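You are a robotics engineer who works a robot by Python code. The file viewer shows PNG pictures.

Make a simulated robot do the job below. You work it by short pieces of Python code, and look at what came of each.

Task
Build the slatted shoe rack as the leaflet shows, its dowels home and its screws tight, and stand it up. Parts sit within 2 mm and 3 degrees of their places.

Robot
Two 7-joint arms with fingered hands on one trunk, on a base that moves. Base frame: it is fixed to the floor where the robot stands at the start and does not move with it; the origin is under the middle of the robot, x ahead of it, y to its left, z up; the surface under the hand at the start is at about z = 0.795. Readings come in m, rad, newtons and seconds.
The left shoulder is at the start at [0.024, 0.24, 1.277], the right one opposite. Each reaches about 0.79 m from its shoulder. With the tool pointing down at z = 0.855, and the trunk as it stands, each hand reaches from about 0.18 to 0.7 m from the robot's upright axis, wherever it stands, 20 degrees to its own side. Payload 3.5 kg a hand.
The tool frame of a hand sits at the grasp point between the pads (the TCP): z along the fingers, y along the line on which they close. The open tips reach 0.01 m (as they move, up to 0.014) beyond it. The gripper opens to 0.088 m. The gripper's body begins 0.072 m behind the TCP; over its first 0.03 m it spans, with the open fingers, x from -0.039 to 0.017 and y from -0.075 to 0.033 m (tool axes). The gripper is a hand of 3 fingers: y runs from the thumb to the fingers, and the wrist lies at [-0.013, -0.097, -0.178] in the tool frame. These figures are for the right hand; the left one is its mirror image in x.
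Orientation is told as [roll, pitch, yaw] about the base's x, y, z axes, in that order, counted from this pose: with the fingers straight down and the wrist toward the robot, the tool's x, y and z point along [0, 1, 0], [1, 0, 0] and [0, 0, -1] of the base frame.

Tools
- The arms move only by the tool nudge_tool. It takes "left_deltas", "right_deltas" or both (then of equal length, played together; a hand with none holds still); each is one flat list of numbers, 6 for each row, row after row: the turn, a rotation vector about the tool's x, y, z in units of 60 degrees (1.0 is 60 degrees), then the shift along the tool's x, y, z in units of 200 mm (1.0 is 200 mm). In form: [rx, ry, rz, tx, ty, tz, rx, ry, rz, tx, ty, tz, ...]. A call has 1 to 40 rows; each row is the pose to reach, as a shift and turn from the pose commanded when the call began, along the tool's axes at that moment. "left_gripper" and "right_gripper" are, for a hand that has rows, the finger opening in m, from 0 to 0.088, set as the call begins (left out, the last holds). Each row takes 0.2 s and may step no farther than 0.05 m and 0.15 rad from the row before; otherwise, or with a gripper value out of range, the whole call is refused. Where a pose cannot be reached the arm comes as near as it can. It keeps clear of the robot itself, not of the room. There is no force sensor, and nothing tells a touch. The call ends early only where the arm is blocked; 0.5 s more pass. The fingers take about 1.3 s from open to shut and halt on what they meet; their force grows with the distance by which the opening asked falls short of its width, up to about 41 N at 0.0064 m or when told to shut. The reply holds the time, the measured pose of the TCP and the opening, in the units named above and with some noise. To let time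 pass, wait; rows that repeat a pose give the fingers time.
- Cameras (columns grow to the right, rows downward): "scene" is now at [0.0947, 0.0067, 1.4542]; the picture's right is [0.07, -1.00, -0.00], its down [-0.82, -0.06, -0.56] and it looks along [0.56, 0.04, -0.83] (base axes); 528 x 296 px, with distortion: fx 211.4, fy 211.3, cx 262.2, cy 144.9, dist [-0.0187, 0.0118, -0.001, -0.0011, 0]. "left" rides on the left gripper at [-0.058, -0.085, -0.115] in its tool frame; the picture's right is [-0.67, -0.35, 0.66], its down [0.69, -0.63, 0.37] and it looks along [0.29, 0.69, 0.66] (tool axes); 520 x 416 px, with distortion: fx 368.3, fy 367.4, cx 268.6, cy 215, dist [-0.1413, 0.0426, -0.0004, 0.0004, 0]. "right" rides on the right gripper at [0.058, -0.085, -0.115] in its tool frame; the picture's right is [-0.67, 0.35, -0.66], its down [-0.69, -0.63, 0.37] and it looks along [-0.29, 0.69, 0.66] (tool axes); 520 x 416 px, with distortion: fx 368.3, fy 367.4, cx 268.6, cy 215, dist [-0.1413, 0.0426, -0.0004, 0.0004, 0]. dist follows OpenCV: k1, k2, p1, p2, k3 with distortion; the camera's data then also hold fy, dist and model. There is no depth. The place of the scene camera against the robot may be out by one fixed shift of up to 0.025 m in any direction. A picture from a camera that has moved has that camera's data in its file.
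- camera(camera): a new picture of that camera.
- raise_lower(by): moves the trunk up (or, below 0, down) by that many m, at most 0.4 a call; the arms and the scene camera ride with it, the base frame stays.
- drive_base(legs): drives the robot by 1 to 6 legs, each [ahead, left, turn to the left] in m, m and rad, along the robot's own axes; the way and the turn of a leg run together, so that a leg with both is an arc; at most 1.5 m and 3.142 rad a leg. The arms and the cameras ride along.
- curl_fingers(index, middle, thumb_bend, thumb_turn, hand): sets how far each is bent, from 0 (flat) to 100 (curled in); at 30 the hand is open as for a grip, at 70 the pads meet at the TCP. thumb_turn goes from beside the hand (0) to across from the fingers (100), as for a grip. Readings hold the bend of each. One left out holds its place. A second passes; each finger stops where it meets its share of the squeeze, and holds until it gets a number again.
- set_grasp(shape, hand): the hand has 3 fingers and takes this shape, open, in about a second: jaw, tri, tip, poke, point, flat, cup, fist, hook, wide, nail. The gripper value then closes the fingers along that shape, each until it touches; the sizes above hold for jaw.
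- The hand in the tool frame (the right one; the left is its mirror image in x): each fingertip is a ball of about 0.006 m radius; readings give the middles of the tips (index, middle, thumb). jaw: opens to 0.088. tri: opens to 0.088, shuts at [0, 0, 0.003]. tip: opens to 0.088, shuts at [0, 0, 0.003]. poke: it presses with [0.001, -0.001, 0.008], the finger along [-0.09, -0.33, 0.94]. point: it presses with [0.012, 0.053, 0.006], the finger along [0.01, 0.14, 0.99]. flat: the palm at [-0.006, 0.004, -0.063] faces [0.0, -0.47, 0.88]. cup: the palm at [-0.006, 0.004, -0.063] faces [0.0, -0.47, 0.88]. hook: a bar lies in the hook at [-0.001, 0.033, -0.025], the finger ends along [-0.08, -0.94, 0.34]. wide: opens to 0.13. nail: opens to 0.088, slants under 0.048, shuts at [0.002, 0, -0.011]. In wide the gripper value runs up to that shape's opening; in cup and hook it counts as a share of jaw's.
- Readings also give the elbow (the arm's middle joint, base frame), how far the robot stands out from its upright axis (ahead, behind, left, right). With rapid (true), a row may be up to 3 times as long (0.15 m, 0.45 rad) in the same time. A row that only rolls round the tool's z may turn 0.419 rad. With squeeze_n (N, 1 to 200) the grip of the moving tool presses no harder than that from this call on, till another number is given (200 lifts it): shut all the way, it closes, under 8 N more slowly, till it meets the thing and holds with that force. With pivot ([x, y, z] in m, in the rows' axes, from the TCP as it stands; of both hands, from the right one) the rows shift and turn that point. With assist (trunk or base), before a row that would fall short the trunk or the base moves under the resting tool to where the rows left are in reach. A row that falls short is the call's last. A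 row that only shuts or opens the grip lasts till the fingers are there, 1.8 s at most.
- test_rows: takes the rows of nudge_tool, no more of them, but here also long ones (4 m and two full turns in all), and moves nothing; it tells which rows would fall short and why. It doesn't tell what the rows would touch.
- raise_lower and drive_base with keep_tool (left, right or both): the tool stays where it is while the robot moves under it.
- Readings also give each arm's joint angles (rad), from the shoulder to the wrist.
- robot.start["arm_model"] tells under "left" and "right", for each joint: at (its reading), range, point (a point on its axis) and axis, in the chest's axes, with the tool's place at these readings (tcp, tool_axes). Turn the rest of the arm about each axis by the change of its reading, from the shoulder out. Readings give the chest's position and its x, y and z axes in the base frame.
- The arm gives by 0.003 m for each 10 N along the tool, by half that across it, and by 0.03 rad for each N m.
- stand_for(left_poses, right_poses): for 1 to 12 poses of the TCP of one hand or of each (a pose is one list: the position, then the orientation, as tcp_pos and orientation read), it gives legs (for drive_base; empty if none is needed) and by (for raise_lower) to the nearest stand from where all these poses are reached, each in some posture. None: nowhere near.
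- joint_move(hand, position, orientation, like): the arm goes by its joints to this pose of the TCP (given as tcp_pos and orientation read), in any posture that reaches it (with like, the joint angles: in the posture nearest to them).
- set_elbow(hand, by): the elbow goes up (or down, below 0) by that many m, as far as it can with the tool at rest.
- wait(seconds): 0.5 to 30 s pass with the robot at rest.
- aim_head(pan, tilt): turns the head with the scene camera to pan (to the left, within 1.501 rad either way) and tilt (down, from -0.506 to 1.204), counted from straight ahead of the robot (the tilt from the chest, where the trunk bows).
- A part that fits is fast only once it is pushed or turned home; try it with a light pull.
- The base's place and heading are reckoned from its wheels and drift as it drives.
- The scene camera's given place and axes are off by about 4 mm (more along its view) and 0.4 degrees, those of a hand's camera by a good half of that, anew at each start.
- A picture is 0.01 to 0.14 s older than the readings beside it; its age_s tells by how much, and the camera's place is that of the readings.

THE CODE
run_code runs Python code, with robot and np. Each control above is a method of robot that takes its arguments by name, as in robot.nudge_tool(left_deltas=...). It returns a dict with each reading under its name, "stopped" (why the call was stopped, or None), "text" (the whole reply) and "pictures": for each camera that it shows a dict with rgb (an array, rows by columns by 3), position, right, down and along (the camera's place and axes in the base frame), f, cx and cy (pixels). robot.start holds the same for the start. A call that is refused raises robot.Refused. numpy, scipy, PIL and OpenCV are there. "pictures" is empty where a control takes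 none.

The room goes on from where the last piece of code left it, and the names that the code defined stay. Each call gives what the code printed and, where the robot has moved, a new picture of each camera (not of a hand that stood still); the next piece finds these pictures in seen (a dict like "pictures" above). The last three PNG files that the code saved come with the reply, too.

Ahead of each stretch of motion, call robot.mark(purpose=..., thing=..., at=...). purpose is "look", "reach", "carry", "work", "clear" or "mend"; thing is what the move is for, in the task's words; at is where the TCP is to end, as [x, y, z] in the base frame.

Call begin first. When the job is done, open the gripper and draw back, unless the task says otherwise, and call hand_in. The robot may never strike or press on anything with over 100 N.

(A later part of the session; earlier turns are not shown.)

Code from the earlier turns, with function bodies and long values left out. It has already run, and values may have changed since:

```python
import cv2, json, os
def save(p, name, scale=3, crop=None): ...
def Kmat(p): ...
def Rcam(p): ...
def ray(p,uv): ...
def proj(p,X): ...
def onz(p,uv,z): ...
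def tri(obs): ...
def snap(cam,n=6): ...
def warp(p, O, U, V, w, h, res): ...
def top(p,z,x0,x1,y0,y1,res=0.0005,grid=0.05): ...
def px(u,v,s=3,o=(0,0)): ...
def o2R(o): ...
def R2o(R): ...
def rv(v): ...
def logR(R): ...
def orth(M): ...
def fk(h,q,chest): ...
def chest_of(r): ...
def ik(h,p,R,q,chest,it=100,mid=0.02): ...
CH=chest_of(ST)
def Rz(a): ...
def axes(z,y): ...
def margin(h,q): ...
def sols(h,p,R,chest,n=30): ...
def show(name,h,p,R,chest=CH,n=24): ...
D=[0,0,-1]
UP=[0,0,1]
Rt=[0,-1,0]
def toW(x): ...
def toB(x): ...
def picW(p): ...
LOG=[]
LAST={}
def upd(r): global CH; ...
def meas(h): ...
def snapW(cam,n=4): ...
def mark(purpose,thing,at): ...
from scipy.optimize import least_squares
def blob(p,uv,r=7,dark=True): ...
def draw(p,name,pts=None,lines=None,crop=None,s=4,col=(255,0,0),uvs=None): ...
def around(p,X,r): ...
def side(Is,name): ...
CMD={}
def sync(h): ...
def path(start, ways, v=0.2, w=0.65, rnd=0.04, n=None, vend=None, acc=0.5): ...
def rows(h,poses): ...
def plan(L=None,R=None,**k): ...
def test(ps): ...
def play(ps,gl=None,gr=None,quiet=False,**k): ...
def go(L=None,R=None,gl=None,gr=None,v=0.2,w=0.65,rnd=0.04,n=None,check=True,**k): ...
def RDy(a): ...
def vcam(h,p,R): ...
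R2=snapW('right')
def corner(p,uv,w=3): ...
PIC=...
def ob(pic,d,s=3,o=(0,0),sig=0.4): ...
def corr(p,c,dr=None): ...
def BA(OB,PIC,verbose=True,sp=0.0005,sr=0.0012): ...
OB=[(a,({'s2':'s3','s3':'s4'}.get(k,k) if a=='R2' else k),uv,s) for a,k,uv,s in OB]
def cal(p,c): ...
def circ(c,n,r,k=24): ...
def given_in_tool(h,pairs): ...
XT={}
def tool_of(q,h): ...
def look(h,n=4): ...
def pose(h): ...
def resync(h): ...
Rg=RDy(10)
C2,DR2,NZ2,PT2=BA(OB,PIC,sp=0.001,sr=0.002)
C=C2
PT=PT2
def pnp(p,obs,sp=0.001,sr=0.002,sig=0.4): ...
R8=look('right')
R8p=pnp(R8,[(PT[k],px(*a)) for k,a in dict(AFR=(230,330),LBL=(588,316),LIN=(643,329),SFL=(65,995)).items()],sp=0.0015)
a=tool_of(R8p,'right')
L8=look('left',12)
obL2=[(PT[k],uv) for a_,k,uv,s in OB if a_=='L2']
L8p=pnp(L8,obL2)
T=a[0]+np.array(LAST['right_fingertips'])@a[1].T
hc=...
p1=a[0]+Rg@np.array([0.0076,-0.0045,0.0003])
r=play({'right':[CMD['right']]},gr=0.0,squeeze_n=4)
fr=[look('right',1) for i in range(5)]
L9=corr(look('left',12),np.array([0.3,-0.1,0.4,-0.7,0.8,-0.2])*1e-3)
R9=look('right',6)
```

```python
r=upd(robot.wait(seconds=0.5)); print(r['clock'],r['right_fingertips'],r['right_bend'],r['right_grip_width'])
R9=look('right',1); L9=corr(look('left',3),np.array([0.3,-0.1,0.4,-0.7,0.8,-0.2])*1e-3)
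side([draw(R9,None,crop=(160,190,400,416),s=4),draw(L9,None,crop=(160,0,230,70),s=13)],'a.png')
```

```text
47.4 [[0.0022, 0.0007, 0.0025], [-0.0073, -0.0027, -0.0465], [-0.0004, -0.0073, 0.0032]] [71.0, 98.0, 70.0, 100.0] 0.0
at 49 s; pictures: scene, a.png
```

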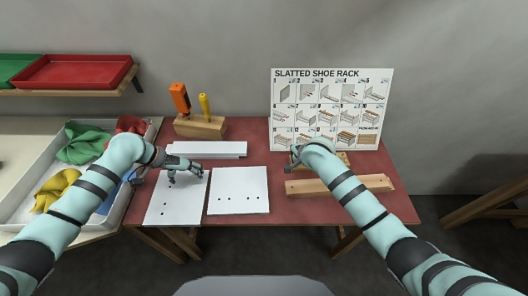

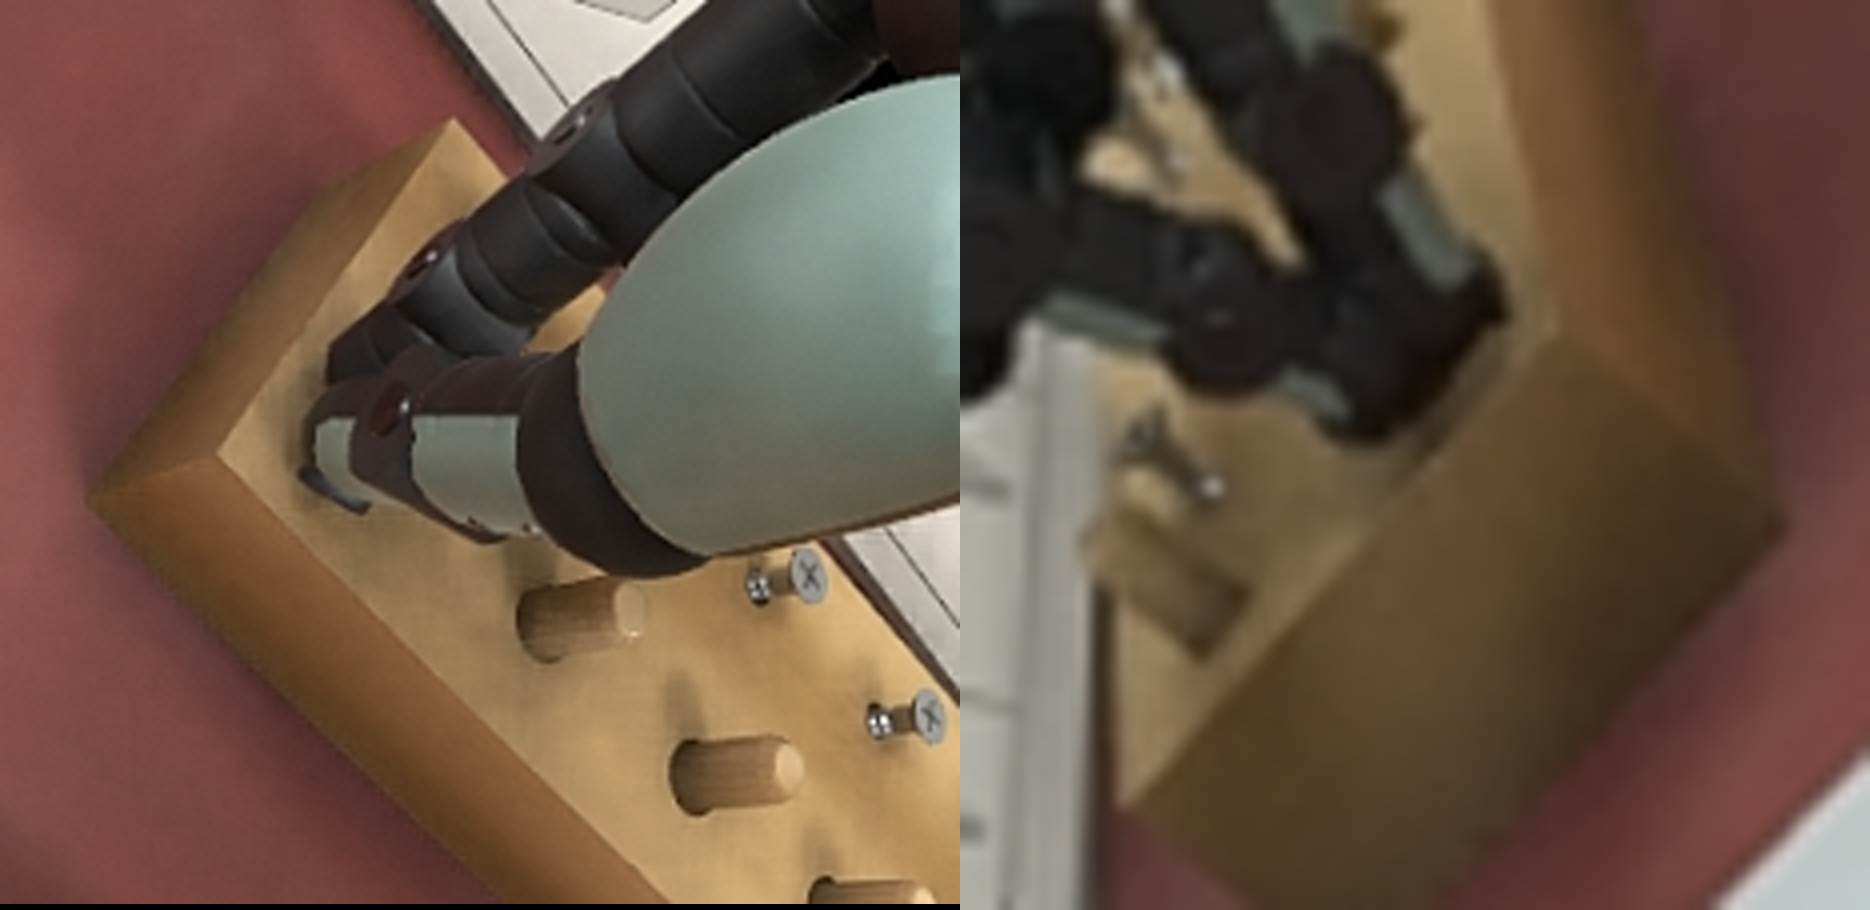

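```python
def hand_spheres(h,p,R,open_=0.04):
    s=1 if h=='right' else -1; o=open_/2+0.006
    S=[(0.004,o,0.003,.007),(-0.009,o,0.003,.007),(0,-o,0.002,.007),(-0.002,o*.8+.014,-0.022,.014),(-0.002,o*.5+.02,-0.048,.015),(0,-o*.8-.008,-0.02,.009),(0,-o*.5-.022,-0.045,.012),
       (-0.008,0.012,-0.08,.024),(0,-0.042,-0.072,.02),(-0.011,-0.03,-0.10,.034),(-0.013,-0.064,-0.134,.04),(-0.013,-0.097,-0.178,.052),(0.061,-0.092,-0.122,.024),(0.03,-0.08,-0.127,.015)]
    S=np.array(S); S[:,0]*=s; return np.c_[p+S[:,:3]@R.T,S[:,3]]
def arm_spheres(h,q,chest=None,open_=0.04):
    p,R,pts,_=fk(h,q,chest or CH)
    A=[np.r_[pts[3]+t*(pts[5]-pts[3]),0.05] for t in np.linspace(0,1,7)]+[np.r_[pts[1]+t*(pts[3]-pts[1]),0.055] for t in np.linspace(0.2,1,5)]
    return np.r_[hand_spheres(h,p,R,open_),A]
def box(c,half,R=np.eye(3)): return (np.array(c,float),np.array(half,float),np.array(R))
def dbox(S,b):
    q=np.abs((S[:,:3]-b[0])@b[2])-b[1]; return np.linalg.norm(np.maximum(q,0),axis=1)+np.minimum(q.max(1),0)-S[:,3]
OBS={'table':box([0.65,0.21,0.775],[0.25,0.46,0.02]),'table2':box([0.65,1.1,0.775],[0.33,0.43,0.02]),'tray':box([0.63,0.87,0.83],[0.24,0.19,0.045]),
 'A':box([0.517,0.329,0.803],[0.086,0.096,0.009]),'B':box([0.52,0.536,0.803],[0.096,0.086,0.009]),'rails':box([0.678,0.465,0.812],[0.029,0.158,0.017]),
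 'block':box([0.79,0.5,0.832],[0.04,0.1,0.038]),'E':box([0.80,0.544,0.945],[0.025,0.022,0.075]),'Y':box([0.785,0.458,0.93],[0.014,0.014,0.06]),
 'slats':box([0.52,0.0,0.815],[0.04,0.19,0.021]),'holder':box([0.62,0.045,0.815],[0.038,0.107,0.021]),
 'leaflet':box([0.685+0.075+0.01,0.01,0.795+0.135-0.005],[0.012,0.212,0.158],rv([0,0.5,0])),'wall':box([1.0,0.3,1.0],[0.09,2,1])}
def clear(h,q,skip=(),open_=0.04,other=None,chest=None):
    S=arm_spheres(h,q,chest,open_); out={k:dbox(S,b).min() for k,b in OBS.items() if k not in skip}
    if other is not None: out['other']=(np.linalg.norm(S[:,None,:3]-other[None,:,:3],axis=2)-S[:,None,3]-other[None,:,3]).min()
    k=min(out,key=out.get); return round(float(out[k]),3),k
def qnow(h): return np.array(LAST[h+'_joint angles'])
def follow(h,poses,q=None,chest=None):
    q=qnow(h) if q is None else q; Q=[];E=[]
    for p,R in poses:
        q,e=ik(h,p,R,q,chest or CH,30); Q.append(q);E.append(e)
    return np.array(Q),np.array(E)
def watch(h,X,az,dep,dist,uv,roll):
    # tool pose from which X is seen at pixel uv
    az,dep,roll=np.radians([az,dep,roll]); d=np.array([np.cos(dep)*np.cos(az),np.cos(dep)*np.sin(az),-np.sin(dep)])
    t,M=XT[h]; c=dict(R2); c.update(position=np.zeros(3),right=M[:,0],down=M[:,1],along=M[:,2]); dt=ray(c,uv)[0]
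    R=rv(d*roll)@axes(d,D)@axes(dt,[0,0,1]).T
    return np.array(X)-d*dist-R@t,R
def vcam(h,p,R):
    t,M=XT[h]; M=R@M; q=dict(R2); q.update(position=np.array(p)+R@t,right=M[:,0],down=M[:,1],along=M[:,2]); return q
oth=arm_spheres('right',qnow('right'))
for az,dep,dist,uv,roll in[(-80,20,.2,(330,90),0),(-80,20,.2,(330,90),-25),(-80,20,.2,(330,90),25),(-75,20,.2,(400,150),0),(-75,20,.2,(400,150),-25),(-75,25,.2,(250,70),0)]:
    p,R=watch('left',[0.60,0.138,0.84],az,dep,dist,uv,roll); Q,E=follow('left',path(CMD['left'],[(p,R)]))
    print(p,R[:,2].round(2),R[:,1].round(2),Q[-1].round(2),E.max().round(4),clear('left',Q[-1],other=oth,open_=0.074))
p0=CMD['right'][0]
mark('mend','dowel',p0+[0,0,0.03])
go(R=[(p0,Rg)],n=1,gr=0.02)
go(R=[(p0+[0,0,0.03],Rg)],v=0.1)
```

```text
[0.6495 0.2265 0.8222] [ 0.05 -0.29 -0.96] [ 0.25 -0.92  0.29] [ 1.07 -0.09 -0.24  0.06  1.76 -0.99 -1.47] 0.0388 (-0.004, 'A')
[0.6241 0.23   0.8006] [-0.28 -0.37 -0.89] [ 0.48 -0.85  0.21] [ 1.03 -0.08 -0.19  0.06  1.72 -1.12 -1.04] 0.0565 (-0.012, 'A')
[0.6636 0.2182 0.8516] [ 0.39 -0.25 -0.89] [-0.01 -0.96  0.27] [ 1.04 -0.08 -0.2   0.19  1.68 -0.89 -1.85] 0.003 (0.01, 'other')
[0.6489 0.2174 0.8487] [ 0.13 -0.49 -0.86] [ 0.34 -0.79  0.5 ] [ 0.89 -0.06 -0.1   0.36  1.79 -0.99 -1.43] 0.0173 (0.011, 'other')
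[0.6347 0.2233 0.823 ] [-0.12 -0.58 -0.81] [ 0.63 -0.67  0.39] [ 0.83 -0.06 -0.14  0.38  1.8  -1.01 -1.01] 0.035 (0.001, 'A')
[0.6283 0.2406 0.8123] [ 0.01 -0.02 -1.  ] [ 0.22 -0.98  0.02] [ 0.97 -0.01 -0.62  0.42  1.54 -1.01 -0.95] 0.0204 (-0.008, 'A')
right n 1 at [0.6039 0.1409 0.8335] err mm [2.  2.4 0.4] rot [-0.002 -0.     0.   ] grip 0.0178 q [ 0.45  0.26 -0.46  1.39  0.51 -1.22  0.74]
["right joints allow a turn about the tool's z of: [1.047, -1.571]"]
right n 4 at [0.6034 0.1408 0.8634] err mm [1.5 2.3 0.3] rot [-0.002 -0.002  0.   ] grip 0.0178 q [ 0.46  0.27 -0.44  1.48  0.57 -1.34  0.78]
["right joints allow a turn about the tool's z of: [1.047, -1.745]"]
at 52 s; pictures: scene, right
```

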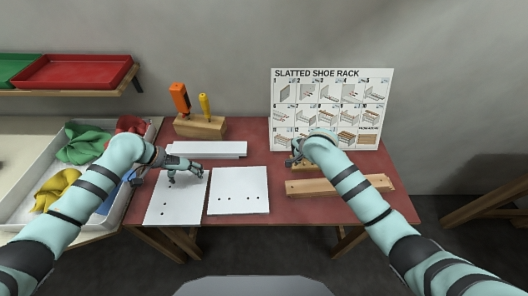

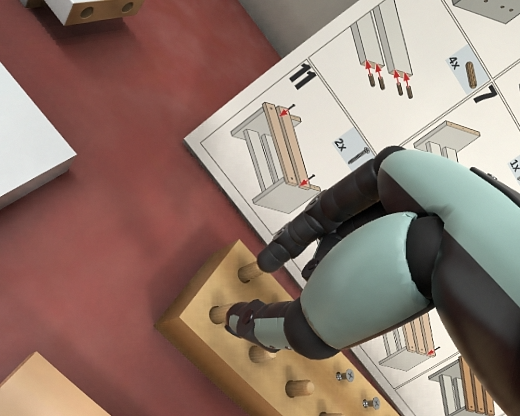

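```python
oth=arm_spheres('right',qnow('right'))
res=[]
for az in(-60,-70,-80):
  for dist in(.22,.26):
    for uv in((330,90),(420,160),(450,90)):
      for roll in(0,25,45):
        p,R=watch('left',[0.60,0.138,0.845],az,18,dist,uv,roll); q,e=ik('left',p,R,qnow('left'),CH,40)
        c=clear('left',q,other=oth,open_=0.074)
        if e<1e-3 and c[0]>0.015 and q[3]>0.5: print(az,dist,uv,roll,p,R[:,2].round(2),q.round(2),c)
```

```text
-60 0.22 (330, 90) 25 [0.6227 0.2519 0.8604] [ 0.47 -0.13 -0.87] [ 0.51  0.06 -0.43  1.18  0.96 -0.73 -0.88] (0.027, 'A')
-60 0.22 (330, 90) 45 [0.6265 0.2445 0.886 ] [ 0.69 -0.06 -0.72] [ 0.47  0.06 -0.48  1.29  0.78 -0.65 -1.05] (0.027, 'other')
-60 0.22 (420, 160) 0 [0.6197 0.245  0.8626] [ 0.29 -0.5  -0.81] [ 0.48 -0.01 -0.22  1.02  1.52 -0.72 -1.07] (0.017, 'A')
-60 0.22 (420, 160) 25 [0.622  0.2354 0.8918] [ 0.52 -0.39 -0.76] [ 0.46  0.01 -0.3   1.16  1.45 -0.69 -1.36] (0.031, 'other')
-60 0.22 (420, 160) 45 [0.6153 0.2237 0.9126] [ 0.68 -0.34 -0.65] [ 0.44  0.05 -0.4   1.27  1.41 -0.64 -1.59] (0.017, 'other')
-60 0.22 (450, 90) 25 [0.6344 0.2649 0.8781] [ 0.5  -0.3  -0.81] [ 0.42  0.03 -0.31  1.2   1.13 -0.53 -0.98] (0.036, 'A')
-60 0.22 (450, 90) 45 [0.6336 0.2531 0.9083] [ 0.69 -0.24 -0.68] [ 0.41  0.07 -0.4   1.3   1.15 -0.45 -1.29] (0.047, 'other')
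-60 0.26 (330, 90) 25 [0.6036 0.2848 0.8727] [ 0.47 -0.13 -0.87] [ 0.42  0.14 -0.41  1.37  0.98 -0.83 -0.81] (0.039, 'A')
-60 0.26 (330, 90) 45 [0.6075 0.2774 0.8983] [ 0.69 -0.06 -0.72] [ 0.38  0.13 -0.46  1.47  0.81 -0.75 -1.01] (0.059, 'other')
-60 0.26 (420, 160) 0 [0.6007 0.278  0.875 ] [ 0.29 -0.5  -0.81] [ 0.38  0.07 -0.23  1.23  1.48 -0.79 -0.93] (0.03, 'A')
-60 0.26 (420, 160) 25 [0.6029 0.2683 0.9042] [ 0.52 -0.39 -0.76] [ 0.36  0.09 -0.3   1.35  1.42 -0.76 -1.23] (0.059, 'A')
-60 0.26 (420, 160) 45 [0.5963 0.2567 0.9249] [ 0.68 -0.34 -0.65] [ 0.35  0.12 -0.38  1.45  1.38 -0.72 -1.48] (0.043, 'other')
-60 0.26 (450, 90) 25 [0.6154 0.2978 0.8904] [ 0.5  -0.3  -0.81] [ 0.33  0.09 -0.29  1.38  1.12 -0.63 -0.89] (0.046, 'A')
-60 0.26 (450, 90) 45 [0.6146 0.286  0.9206] [ 0.69 -0.24 -0.68] [ 0.31  0.11 -0.36  1.47  1.13 -0.56 -1.21] (0.073, 'rails')
-70 0.22 (330, 90) 25 [0.6421 0.2462 0.8604] [ 0.44 -0.21 -0.87] [ 0.65  0.05 -0.37  0.94  1.32 -0.82 -1.25] (0.022, 'rails')
-70 0.22 (330, 90) 45 [0.6446 0.2383 0.886 ] [ 0.67 -0.18 -0.72] [ 0.59  0.08 -0.45  1.11  1.21 -0.71 -1.46] (0.021, 'other')
-70 0.22 (420, 160) 0 [0.638  0.24   0.8626] [ 0.2  -0.55 -0.81] [ 0.7  -0.01 -0.12  0.66  1.77 -0.95 -1.31] (0.023, 'A')
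-70 0.22 (420, 160) 25 [0.6385 0.2301 0.8918] [ 0.44 -0.48 -0.76] [ 0.62 -0.   -0.19  0.89  1.71 -0.93 -1.57] (0.025, 'other')
-70 0.22 (450, 90) 25 [0.6559 0.257  0.8781] [ 0.44 -0.38 -0.81] [ 0.59  0.02 -0.21  0.95  1.52 -0.73 -1.34] (0.024, 'rails')
-70 0.22 (450, 90) 45 [0.6531 0.2455 0.9083] [ 0.64 -0.35 -0.68] [ 0.53  0.02 -0.26  1.08  1.56 -0.7  -1.66] (0.043, 'other')
-70 0.26 (330, 90) 25 [0.6291 0.282  0.8727] [ 0.44 -0.21 -0.87] [ 0.56  0.13 -0.36  1.14  1.32 -0.92 -1.15] (0.032, 'rails')
-70 0.26 (330, 90) 45 [0.6316 0.274  0.8983] [ 0.67 -0.18 -0.72] [ 0.5   0.15 -0.42  1.29  1.21 -0.81 -1.38] (0.054, 'rails')
-70 0.26 (420, 160) 0 [0.625  0.2757 0.875 ] [ 0.2  -0.55 -0.81] [ 0.58  0.07 -0.16  0.92  1.74 -1.   -1.13] (0.03, 'A')
-70 0.26 (420, 160) 25 [0.6255 0.2658 0.9042] [ 0.44 -0.48 -0.76] [ 0.53  0.08 -0.21  1.1   1.7  -0.99 -1.43] (0.05, 'rails')
-70 0.26 (420, 160) 45 [0.617  0.2555 0.9249] [ 0.61 -0.45 -0.65] [ 0.48  0.09 -0.27  1.23  1.67 -0.97 -1.69] (0.049, 'other')
-70 0.26 (450, 90) 25 [0.6429 0.2927 0.8904] [ 0.44 -0.38 -0.81] [ 0.49  0.09 -0.22  1.13  1.49 -0.8  -1.21] (0.035, 'rails')
-70 0.26 (450, 90) 45 [0.6401 0.2813 0.9206] [ 0.64 -0.35 -0.68] [ 0.45  0.1  -0.25  1.25  1.53 -0.77 -1.54] (0.062, 'rails')
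-80 0.22 (330, 90) 25 [0.6602 0.2373 0.8604] [ 0.39 -0.28 -0.87] [ 0.88 -0.01 -0.25  0.52  1.62 -0.97 -1.64] (0.026, 'other')
-80 0.22 (450, 90) 45 [0.671  0.2347 0.9083] [ 0.57 -0.46 -0.68] [ 0.73 -0.01 -0.13  0.75  1.8  -0.96 -1.88] (0.038, 'other')
-80 0.26 (330, 90) 25 [0.6536 0.2747 0.8727] [ 0.39 -0.28 -0.87] [ 0.76  0.1  -0.28  0.79  1.59 -1.06 -1.47] (0.022, 'rails')
-80 0.26 (330, 90) 45 [0.6547 0.2665 0.8983] [ 0.63 -0.29 -0.72] [ 0.65  0.11 -0.33  1.02  1.52 -0.98 -1.7 ] (0.052, 'rails')
-80 0.26 (420, 160) 25 [0.6473 0.2594 0.9042] [ 0.35 -0.54 -0.76] [ 0.77  0.06 -0.13  0.68  1.92 -1.22 -1.64] (0.044, 'rails')
-80 0.26 (420, 160) 45 [0.6371 0.2508 0.9249] [ 0.52 -0.55 -0.65] [ 0.67  0.07 -0.18  0.92  1.89 -1.22 -1.84] (0.046, 'other')
-80 0.26 (450, 90) 25 [0.6691 0.2829 0.8904] [ 0.37 -0.45 -0.81] [ 0.73  0.07 -0.12  0.74  1.76 -1.02 -1.48] (0.029, 'rails')
-80 0.26 (450, 90) 45 [0.6643 0.2721 0.9206] [ 0.57 -0.46 -0.68] [ 0.64  0.07 -0.14  0.94  1.78 -1.02 -1.74] (0.061, 'rails')
at 52 s; pictures: none, as the robot has not moved
```

```python
CMD['left']=tool_of(L8p,'left')
pw,Rw=watch('left',[0.60,0.138,0.845],-75,18,.22,(450,90),45)
r=upd(robot.set_grasp(shape='nail',hand='right')); print(r['right_fingertips'],r['right_grip_width'],r['right_bend'])
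mark('look','dowel',pw)
go(L=[(CMD['left'][0]+[0.03,-0.08,0.06],RDy(-70)),(pw,Rw)],R=[CMD['right']],gr=0.018)
print(LAST['right_fingertips'],LAST['right_bend'])
La=look('left'); Ra=look('right')
draw(La,'a.png',s=3); 
side([draw(Ra,None,crop=(200,220,330,350),s=7),draw(La,None,crop=around(La,CMD['right'][0]+[0,0,-0.005],60),s=8)],'b.png')
```

```text
[[0.0006, 0.045, 0.0039], [-0.0069, -0.0031, -0.0398], [0.0002, -0.0487, 0.0018]] 0.0831 [33.0, 93.0, 33.0, 98.0]
left n 12 at [0.6624 0.2406 0.905 ] err mm [ 0.1  0.1 -3.3] rot [ 0.005  0.004 -0.003] grip 0.0736 q [ 0.63  0.05 -0.29  0.94  1.77 -0.77 -1.78]
right n 12 at [0.6032 0.1404 0.8638] err mm [1.3 1.9 0.7] rot [ 0.    -0.002  0.   ] grip 0.0179 q [ 0.46  0.27 -0.44  1.48  0.57 -1.34  0.78]
["left joints allow a turn about the tool's z of: [5.76, -0.873]", "right joints allow a turn about the tool's z of: [1.047, -1.745]"]
[[0.0015, 0.0148, -0.0098], [-0.0069, -0.0031, -0.0398], [0.0016, -0.0162, -0.0122]] [72.0, 93.0, 50.0, 100.0]
at 56 s; pictures: scene, left, a.png, b.png
```

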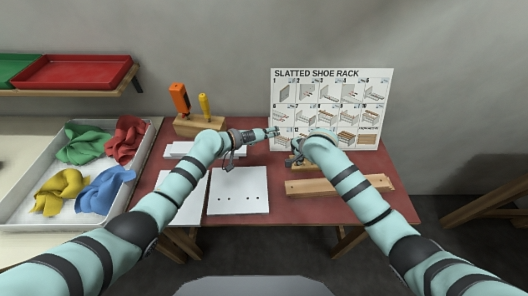

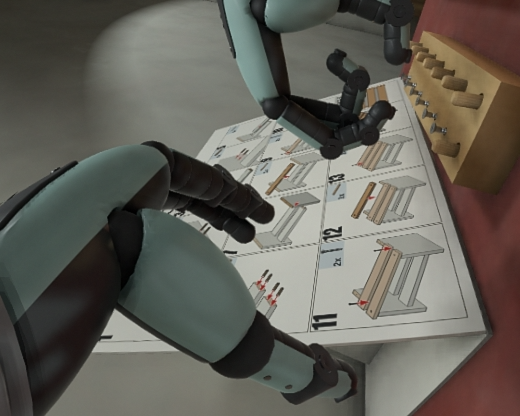

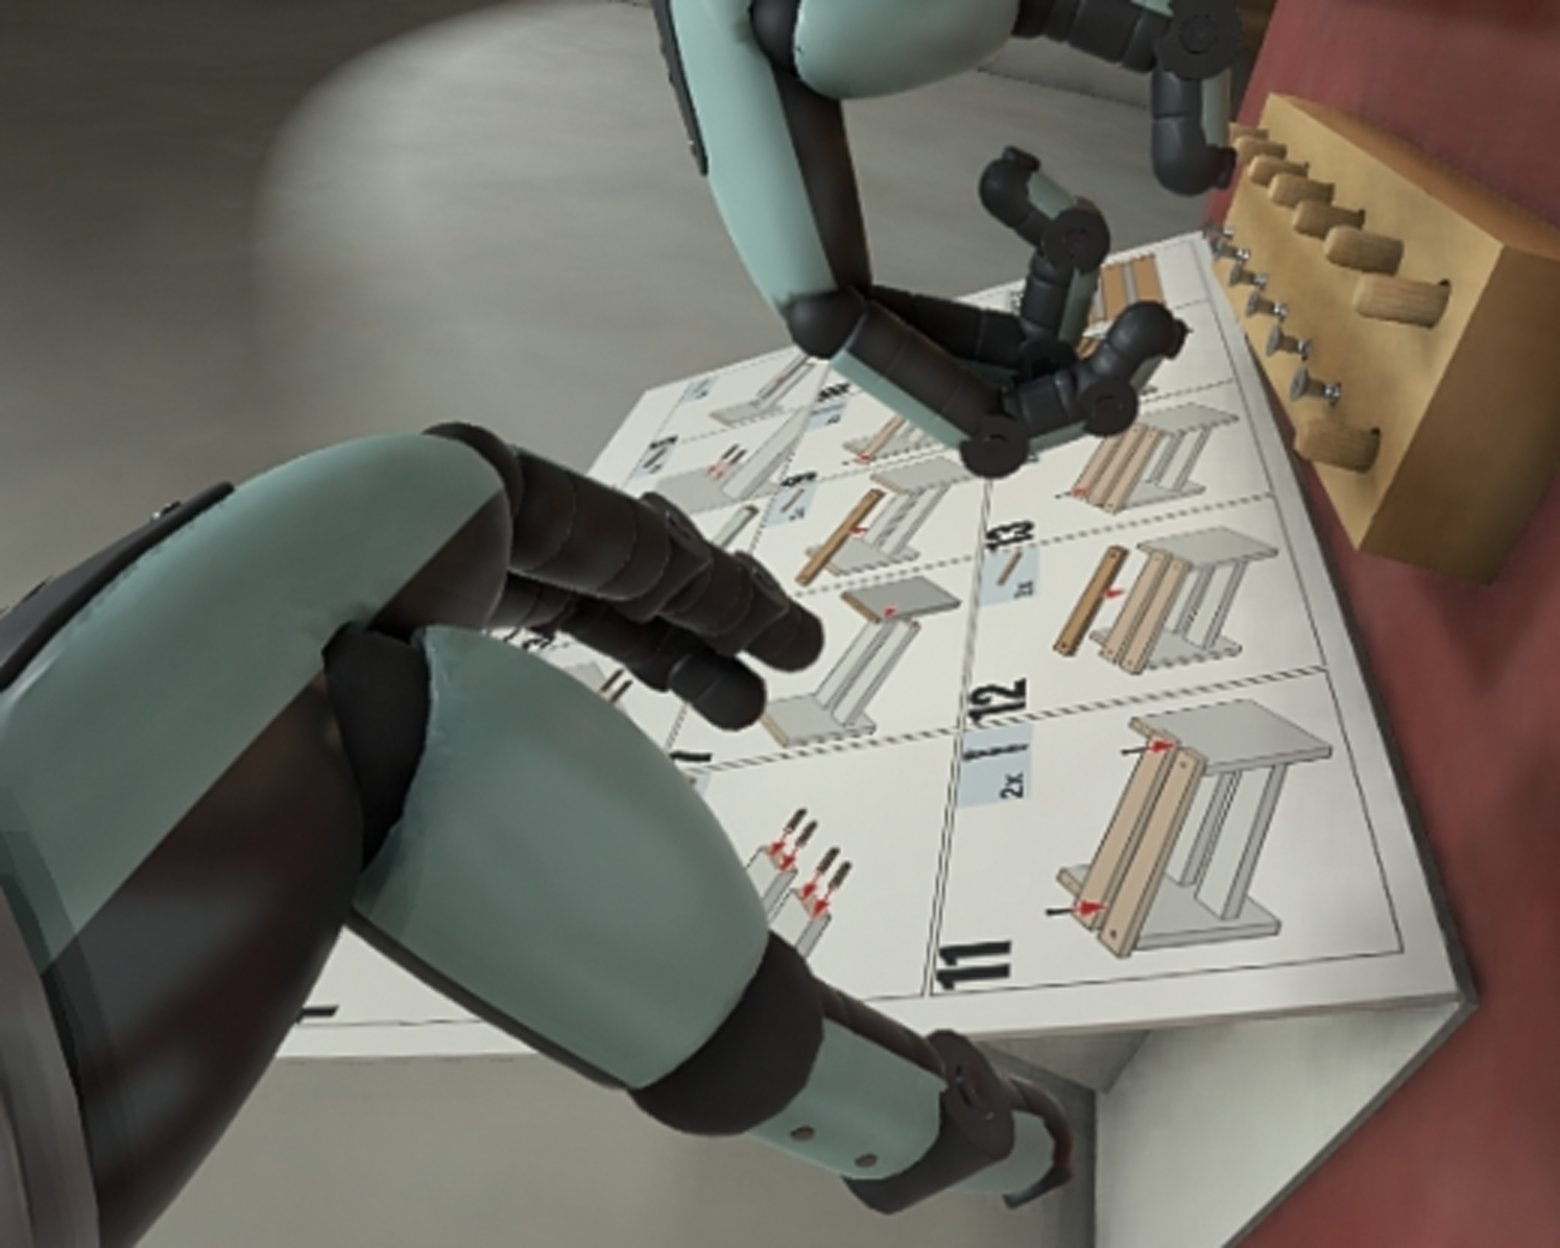

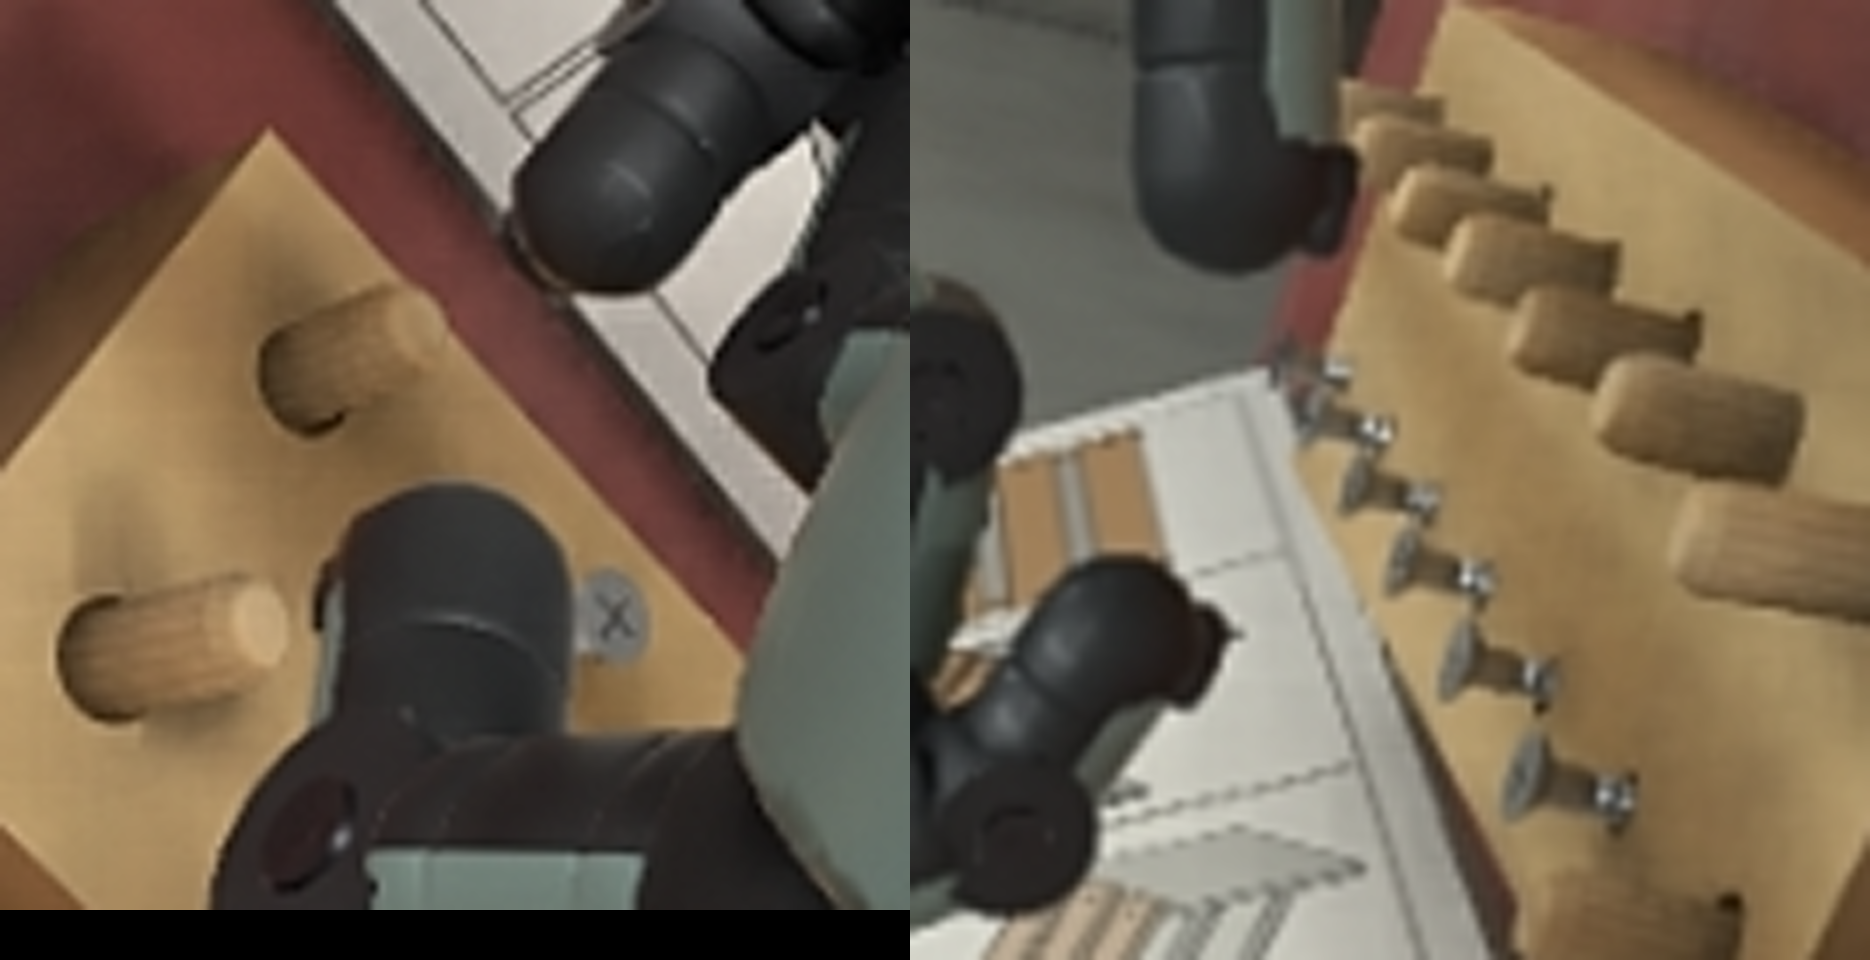

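```python
class Obj:
    # box centred on its origin; holes: list of (centre, normal, radius) in its frame; dims may be freed
    def __init__(s,name,p,R,dim,holes=(),kind='box',skip=()):
        s.name=name; s.p=np.array(p,float); s.R=np.array(R,float); s.dim=np.array(dim,float); s.holes=list(holes); s.kind=kind; s.skip=set(skip)
    def W(s,x): return s.p+np.asarray(x,float)@s.R.T
    def copy(s): return Obj(s.name,s.p,s.R,s.dim,s.holes,s.kind,s.skip)
    def moved(s,x):
        o=s.copy(); o.p=s.p+x[:3]; o.R=rv(x[3:6])@s.R; o.dim=s.dim+x[6:9]; return o
    def box(s): return (s.p,s.dim/2,s.R)
    def curves(s,cam):
        # list of (tag, function(obj,t)->points, closed)
        c=(cam-s.p)@s.R; out=[]
        if s.kind=='box':
            for a in range(3):
                b,d=(a+1)%3,(a+2)%3
                for sb in(-1,1):
                    for sd in(-1,1):
                        vb=sb*c[b]-s.dim[b]/2; vd=sd*c[d]-s.dim[d]/2
                        if vb>0 or vd>0:
                            tag=['0']*3; tag[b]='+' if sb>0 else '-'; tag[d]='+' if sd>0 else '-'; tag=''.join(tag)
                            if tag in s.skip: continue
                            def fn(o,t,cam,a=a,b=b,d=d,sb=sb,sd=sd):
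                                X=np.zeros((len(t),3)); X[:,a]=(t-.5)*o.dim[a]; X[:,b]=sb*o.dim[b]/2; X[:,d]=sd*o.dim[d]/2; return o.W(X)
                            # a face seen almost edge-on gives a double edge: keep it only when wide enough
                            thin=any(0<v*s.dim[k]/(np.linalg.norm(c)**2)*368<2.5 for v,k in((vb,d),(vd,b)))
                            if not thin: out.append((tag,fn))
        if s.kind=='cyl':   # dim = diameter, chamfer, length; axis z
            for sg in(-1,1):
                def fn(o,t,cam,sg=sg):
                    cc=(cam-o.p)@o.R; r=o.dim[0]/2; D_=np.hypot(cc[0],cc[1]); a=np.arctan2(cc[1],cc[0])+sg*np.arccos(r/D_)
                    return o.W(np.c_[np.full(len(t),r*np.cos(a)),np.full(len(t),r*np.sin(a)),(t-.5)*(o.dim[2]-2*o.dim[1]-0.001)])
                out.append(('s%+d'%sg,fn))
        for i,(hc,hn,hr) in enumerate(s.holes):
            if 'h%d'%i in s.skip: continue
            hn=np.array(hn,float); v=c-s.hole(i,local=True)
            if v@hn>0.15*np.linalg.norm(v):
                def fn(o,t,cam,i=i,hn=hn,hr=hr):
                    a=np.cross(hn,[1,0,0] if abs(hn[0])<.9 else [0,1,0]); a/=np.linalg.norm(a); b=np.cross(hn,a)
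                    return o.W(o.hole(i,local=True)+hr*(np.cos(2*np.pi*t)[:,None]*a+np.sin(2*np.pi*t)[:,None]*b))
                out.append(('h%d'%i,fn))
        return out
    def hole(s,i,local=False):
        hc,hn,hr=s.holes[i]; hn=np.array(hn,float); x=np.array(hc,float)*(1-np.abs(hn))+hn*s.dim/2
        return x if local else s.W(x)
    def lines(s,cam): return [fn(s,np.linspace(0,1,25),cam) for tag,fn in s.curves(cam)]
    def __repr__(s): return '%s p %s z-axis %s x-axis %s dim %s'%(s.name,s.p,s.R[:,2].round(4),s.R[:,0].round(4),(s.dim*1e3).round(1))
def hit_box(cam,X,b,shrink=0.0006):
    o=(cam-b[0])@b[2]; d=(X-cam)@b[2]; h=b[1]-shrink
    with np.errstate(divide='ignore',invalid='ignore'):
        t1=(-h-o)/d; t2=(h-o)/d
    tn=np.minimum(t1,t2).max(1); tf=np.maximum(t1,t2).min(1); return (tn<tf)&(tn<0.995)&(tf>0)
def hit_sph(cam,X,S):
    d=X-cam; Ln=np.linalg.norm(d,axis=1); d=d/Ln[:,None]; v=S[:,:3]-cam; t=d@v.T
    return (((v**2).sum(1)[None]-t**2<S[:,3][None]**2)&(t>0)&(t<Ln[:,None]+S[:,3][None]*.3)).any(1)
def finger_spheres(h,p,R,tips):
    s=1 if h=='right' else -1; S=[]
    for tp,base,bow in zip(np.array(tips),([0.008*s,0.018,-0.072],[-0.01*s,0.018,-0.072],[0,-0.04,-0.065]),(0.014,0.014,-0.004)):
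        for t in np.linspace(0,1,10):
            x=tp+(np.array(base)-tp)*t+np.array([0,bow*4*t*(1-t),0]); S.append(np.r_[x,0.0072+0.007*np.sin(np.pi*min(t*1.5,.5))])
    S+=[[0,-0.038,-0.062,0.019],[0,-0.04,-0.08,0.02],[-0.005*s,0.005,-0.085,0.022],[-0.008*s,-0.02,-0.10,0.028],[-0.011*s,-0.04,-0.12,0.033]]
    S=np.array(S); return np.c_[p+S[:,:3]@R.T,S[:,3]]
def shot(h,n=3):
    q=look(h,n); q['cam']=h; S=[]
    for k in('left','right'):
        m=tool_of(q,k) if k==h else meas(k)
        S.append(finger_spheres(k,m[0],m[1],LAST[k+'_fingertips']))
        if k!=h: S.append(arm_spheres(k,qnow(k))[9:])
    q['S']=np.concatenate(S); q['cmd']={k:CMD[k] for k in CMD}; q['tips']={k:np.array(LAST[k+'_fingertips']) for k in CMD}; return q
def measure(p,X,Tn,w,minG=5.0):
    uv=proj(p,X); tg=proj(p,X+Tn)-uv; tg/=np.linalg.norm(tg,axis=1,keepdims=True)+1e-12; nr=np.c_[-tg[:,1],tg[:,0]]
    if 'f32' not in p: p['f32']=cv2.GaussianBlur(p['rgb'].astype(np.float32),(0,0),0.6)
    ss=np.arange(-w-1,w+1.01,0.25); prof=0
    for k in(-1,0,1):
        G=uv[:,None]+ss[None,:,None]*nr[:,None]+k*tg[:,None]
        prof=prof+cv2.remap(p['f32'],G[...,0].astype(np.float32),G[...,1].astype(np.float32),cv2.INTER_CUBIC,borderMode=cv2.BORDER_REPLICATE)/3
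    g=np.linalg.norm(prof[:,4:]-prof[:,:-4],axis=2)/np.sqrt(3); s2=ss[2:-2]
    pk=np.zeros_like(g,bool); pk[:,1:-1]=(g[:,1:-1]>=g[:,:-2])&(g[:,1:-1]>g[:,2:])
    sc=np.where(pk,g*np.exp(-.5*(s2/w)**2),0); j=np.clip(sc.argmax(1),1,g.shape[1]-2); i=np.arange(len(X))
    a,b,c=g[i,j-1],g[i,j],g[i,j+1]; off=s2[j]+0.25*np.clip(0.5*(a-c)/(a-2*b+c-1e-9),-1,1)
    return uv+off[:,None]*nr,nr,(sc.max(1)>0)&(b>minG),b
def fit(pics,objs,pri,pts=(),ws=(6,3,2),cp=(0.0008,0.0015),occ=(),extra=None,verbose=True,step=4.0,minG=5.0):
    # pri: {name: 9 sigmas (0 = fixed)}; pts: (picture index, 3-D point or function(objs), pixel)
    sig=np.concatenate([np.array(pri.get(o.name,np.zeros(9)),float) for o in objs]+[np.array([q.get('cp',cp)[0]]*3+[q.get('cp',cp)[1]]*3) for q in pics]); fr=sig>0; no=len(objs)
    def un(z):
        x=np.zeros(len(sig)); x[fr]=z
        return [o.moved(x[9*i:9*i+9]) for i,o in enumerate(objs)],[corr(q,x[9*no+6*i:9*no+6*i+6]) for i,q in enumerate(pics)],x
    z=np.zeros(fr.sum())
    for q in pics:
        if 'f32' not in q: q['f32']=cv2.GaussianBlur(q['rgb'].astype(np.float32),(0,0),0.6)
    for w in ws:
        O_,P_,_=un(z); M=[]
        for ip,q in enumerate(P_):
            cam=q['position']; Hh,Ww=q['rgb'].shape[:2]
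            for io,o in enumerate(O_):
                if o.name in q.get('not',()): continue
                for tag,fn in o.curves(cam):
                    if (o.name,tag) in q.get('not',()): continue
                    t=np.linspace(0,1,40); X=fn(o,t,cam); cc=(X-cam)@Rcam(q); ok=(cc[:,2]>0.02)&(np.hypot(cc[:,0],cc[:,1])<1.6*cc[:,2])
                    if ok.sum()<2: continue
                    Lp=np.linalg.norm(np.diff(proj(q,X[ok]),axis=0),axis=1).sum()*40/ok.sum(); hole=tag[0] in 'hs'
                    n=int(np.clip(Lp/(step*(.5 if hole else 1)),8 if hole else 3,70)); t=(np.arange(n)+.5)/n
                    if not hole: mg=min(.3,3/max(Lp,1)); t=mg+t*(1-2*mg)
                    X=fn(o,t,cam); Tn=(fn(o,t+1e-3,cam)-X); cc=(X-cam)@Rcam(q); uv=proj(q,X)
                    ok=(cc[:,2]>0.02)&(np.hypot(cc[:,0],cc[:,1])<1.6*cc[:,2])&(uv[:,0]>3)&(uv[:,0]<Ww-4)&(uv[:,1]>3)&(uv[:,1]<Hh-4)
                    if 'S' in q: ok&=~hit_sph(cam,X,q['S'])
                    for k in list(O_)+list(occ):
                        if k is not o:
                            if k.kind=='box': ok&=~hit_box(cam,X,k.box(),shrink=0.0006 if o.kind=='box' else -0.0)
                            else: ok&=~hit_sph(cam,X,np.c_[k.W(np.outer(np.linspace(-.4,.4,9)*k.dim[2],[0,0,1])),np.full(9,k.dim[0]/2+0.0004)])
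                    if 'mask' in q: ok&=~q['mask'](o,tag,X,uv)
                    if not ok.any(): continue
                    m,nr,good,G=measure(q,X[ok],Tn[ok],min(w,3) if tag[0]=='h' and w<8 else w,minG)
                    if good.any(): M.append((ip,io,fn,t[ok][good],m[good],nr[good],np.clip(G[good]/25,.35,1),tag))
        def f(z):
            O_,P_,x=un(z); r=[]
            for ip,io,fn,t,m,nr,wt,tag in M: r.append(((proj(P_[ip],fn(O_[io],t,P_[ip]['position']))-m)*nr).sum(1)*wt/0.5)
            for ip,X,uv in pts: r.append((proj(P_[ip],X({o.name:o for o in O_}) if callable(X) else X)[0]-uv)/0.3)
            r=np.concatenate(r) if r else np.zeros(0); c=max(1,w/2.5); r=np.sign(r)*c*np.sqrt(np.log1p((r/c)**2))
            return np.r_[r,z/sig[fr],extra({o.name:o for o in O_},P_) if extra else []]
        s=least_squares(f,z,x_scale=1e-3,diff_step=None,max_nfev=25); z=s.x
    O_,P_,x=un(z); sd=np.zeros(len(sig)); sd[fr]=np.sqrt(np.diag(np.linalg.inv(s.jac.T@s.jac)))
    for ip,q in enumerate(P_): q['uvs']=np.concatenate([m[4] for m in M if m[0]==ip]+[np.zeros((0,2))])
    if verbose:
        print('n',len(s.fun),'rms px %.2f'%(0.5*np.sqrt(np.mean(s.fun**2))))
        for i,o in enumerate(O_):
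            if o.name in pri: print(' ',o,'| d',(x[9*i:9*i+6]*1e3).round(1),'sd',(sd[9*i:9*i+9]*1e3).round(1))
        for i in range(len(pics)): print('  cam',pics[i].get('cam'),(x[9*no+6*i:9*no+6*i+6]*1e3).round(1))
    return {o.name:o for o in O_},P_
def view(q,objs,crop=None,s=3,name=None,pts=None,dots=True):
    ls=[]
    for o in (objs.values() if isinstance(objs,dict) else objs):
        for L in o.lines(q['position']):
            cc=(L-q['position'])@Rcam(q); ok=(cc[:,2]>0.02)&(np.hypot(cc[:,0],cc[:,1])<1.6*cc[:,2])
            if ok.sum()>2: ls.append(L[ok])
    return draw(q,name,lines=ls,crop=crop,s=s,uvs=q.get('uvs') if dots else None,pts=pts)
ZT=0.7945
HOLES=[([-0.035,y,0],UP,0.004) for y in(0.062,0.030,-0.030,-0.062)]
BOT=('0--','0+-','-0-','+0-')
A=Obj('A',[0.517,0.329,0.803],Rz(0.039),[0.170,0.190,0.018],HOLES,skip=BOT)
Bp=Obj('B',[0.520,0.536,0.803],Rz(-np.pi/2+0.003),[0.170,0.190,0.018],HOLES,skip=BOT)
rail=Obj('rail',[0.678,0.455,0.820],Rz(0),[0.056,0.29,0.018],[([x,0,0],Rt,0.004) for x in(-0.016,0.016)])
slat=Obj('slat',[0.520,0.006,0.829],Rz(0.075),[0.05,0.34,0.014])
def pic(k): 
    p,c,st=PIC[k]; q=corr(p,C[c]+NZ2[k],DR2 if st==0 else None); q['cam']=k
    if c!='scene':
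        r=LOG[0] if k[1]=='0' else LOG[1] if k[1]=='1' else LOG[3]; q['S']=finger_spheres(c,*tool_of(q,c),r[c+'_fingertips'])
    else: q['S']=np.concatenate([arm_spheres(h,np.array(LOG[1][h+'_joint angles']),open_=0.088) for h in('left','right')])
    return q
PS=[pic(k) for k in('L0','L1','L2','R1','R2','R3','S1')]
fr9=[.003,.003,.003,0,0,.02,.004,.004,0]
OO,PP=fit(PS,[A,Bp,rail,slat],{'A':[.003,.003,.003,0,0,.02,.004,.004,.003],'B':fr9,'rail':[.003,.006,.003,0,0,.02,.004,.012,.003],'slat':[.003,.006,.003,0,0,.02,.004,.012,.003]},ws=(6,4,2.5,2),cp=(0.0005,0.001))
side([view(PP[0],OO,s=1.8),view(PP[1],OO,s=1.8)],'a.png');side([view(PP[2],OO,s=1.8),view(PP[3],OO,s=1.8)],'b.png'); view(PP[6],OO,crop=(120,110,420,230),s=6,name='c.png')
```

```text
n 1413 rms px 0.26
  A p [0.5165 0.329  0.8031] z-axis [0. 0. 1.] x-axis [0.9993 0.0383 0.    ] dim [169.9 190.2  18.1] | d [-0.5 -0.   0.1  0.   0.  -0.7] sd [0.3 0.2 1.4 0.  0.  0.8 0.2 0.2 2.7]
  B p [0.5213 0.5375 0.8007] z-axis [0. 0. 1.] x-axis [ 0.0009 -1.      0.    ] dim [174.1 191.5  18. ] | d [ 1.3  1.5 -2.3  0.   0.  -2.1] sd [0.4 0.5 0.7 0.  0.  1.3 0.7 0.4 0. ]
  rail p [0.6779 0.4476 0.8198] z-axis [0. 0. 1.] x-axis [1.     0.0004 0.    ] dim [ 57.9 278.8  18.6] | d [-0.1 -7.4 -0.2  0.   0.   0.4] sd [0.5 0.5 0.6 0.  0.  1.3 0.2 0.7 0.2]
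  slat p [0.5205 0.0063 0.8299] z-axis [0. 0. 1.] x-axis [0.9969 0.0781 0.    ] dim [ 48.1 340.4  13.8] | d [0.5 0.3 0.9 0.  0.  3.1] sd [0.5 4.2 0.6 0.  0.  1.2 0.2 8.5 0.5]
  cam L0 [ 0.2 -0.1  0.1  0.2  0.9  1.1]
  cam L1 [ 0.4 -0.1 -0.  -0.4  0.5 -0.8]
  cam L2 [-0.3 -0.2 -0.1  1.2  0.5 -0.6]
  cam R1 [ 0.   0.  -0.1  0.3 -0.2 -0.5]
  cam R2 [-0.2 -0.2 -0.3  0.5 -0.5 -0.3]
  cam R3 [-0.1 -0.4 -0.5 -0.   0.2  0.9]
  cam S1 [ 0.1  0.   0.7 -0.4  0.5 -0.9]
at 56 s; pictures: a.png, b.png, c.png
```

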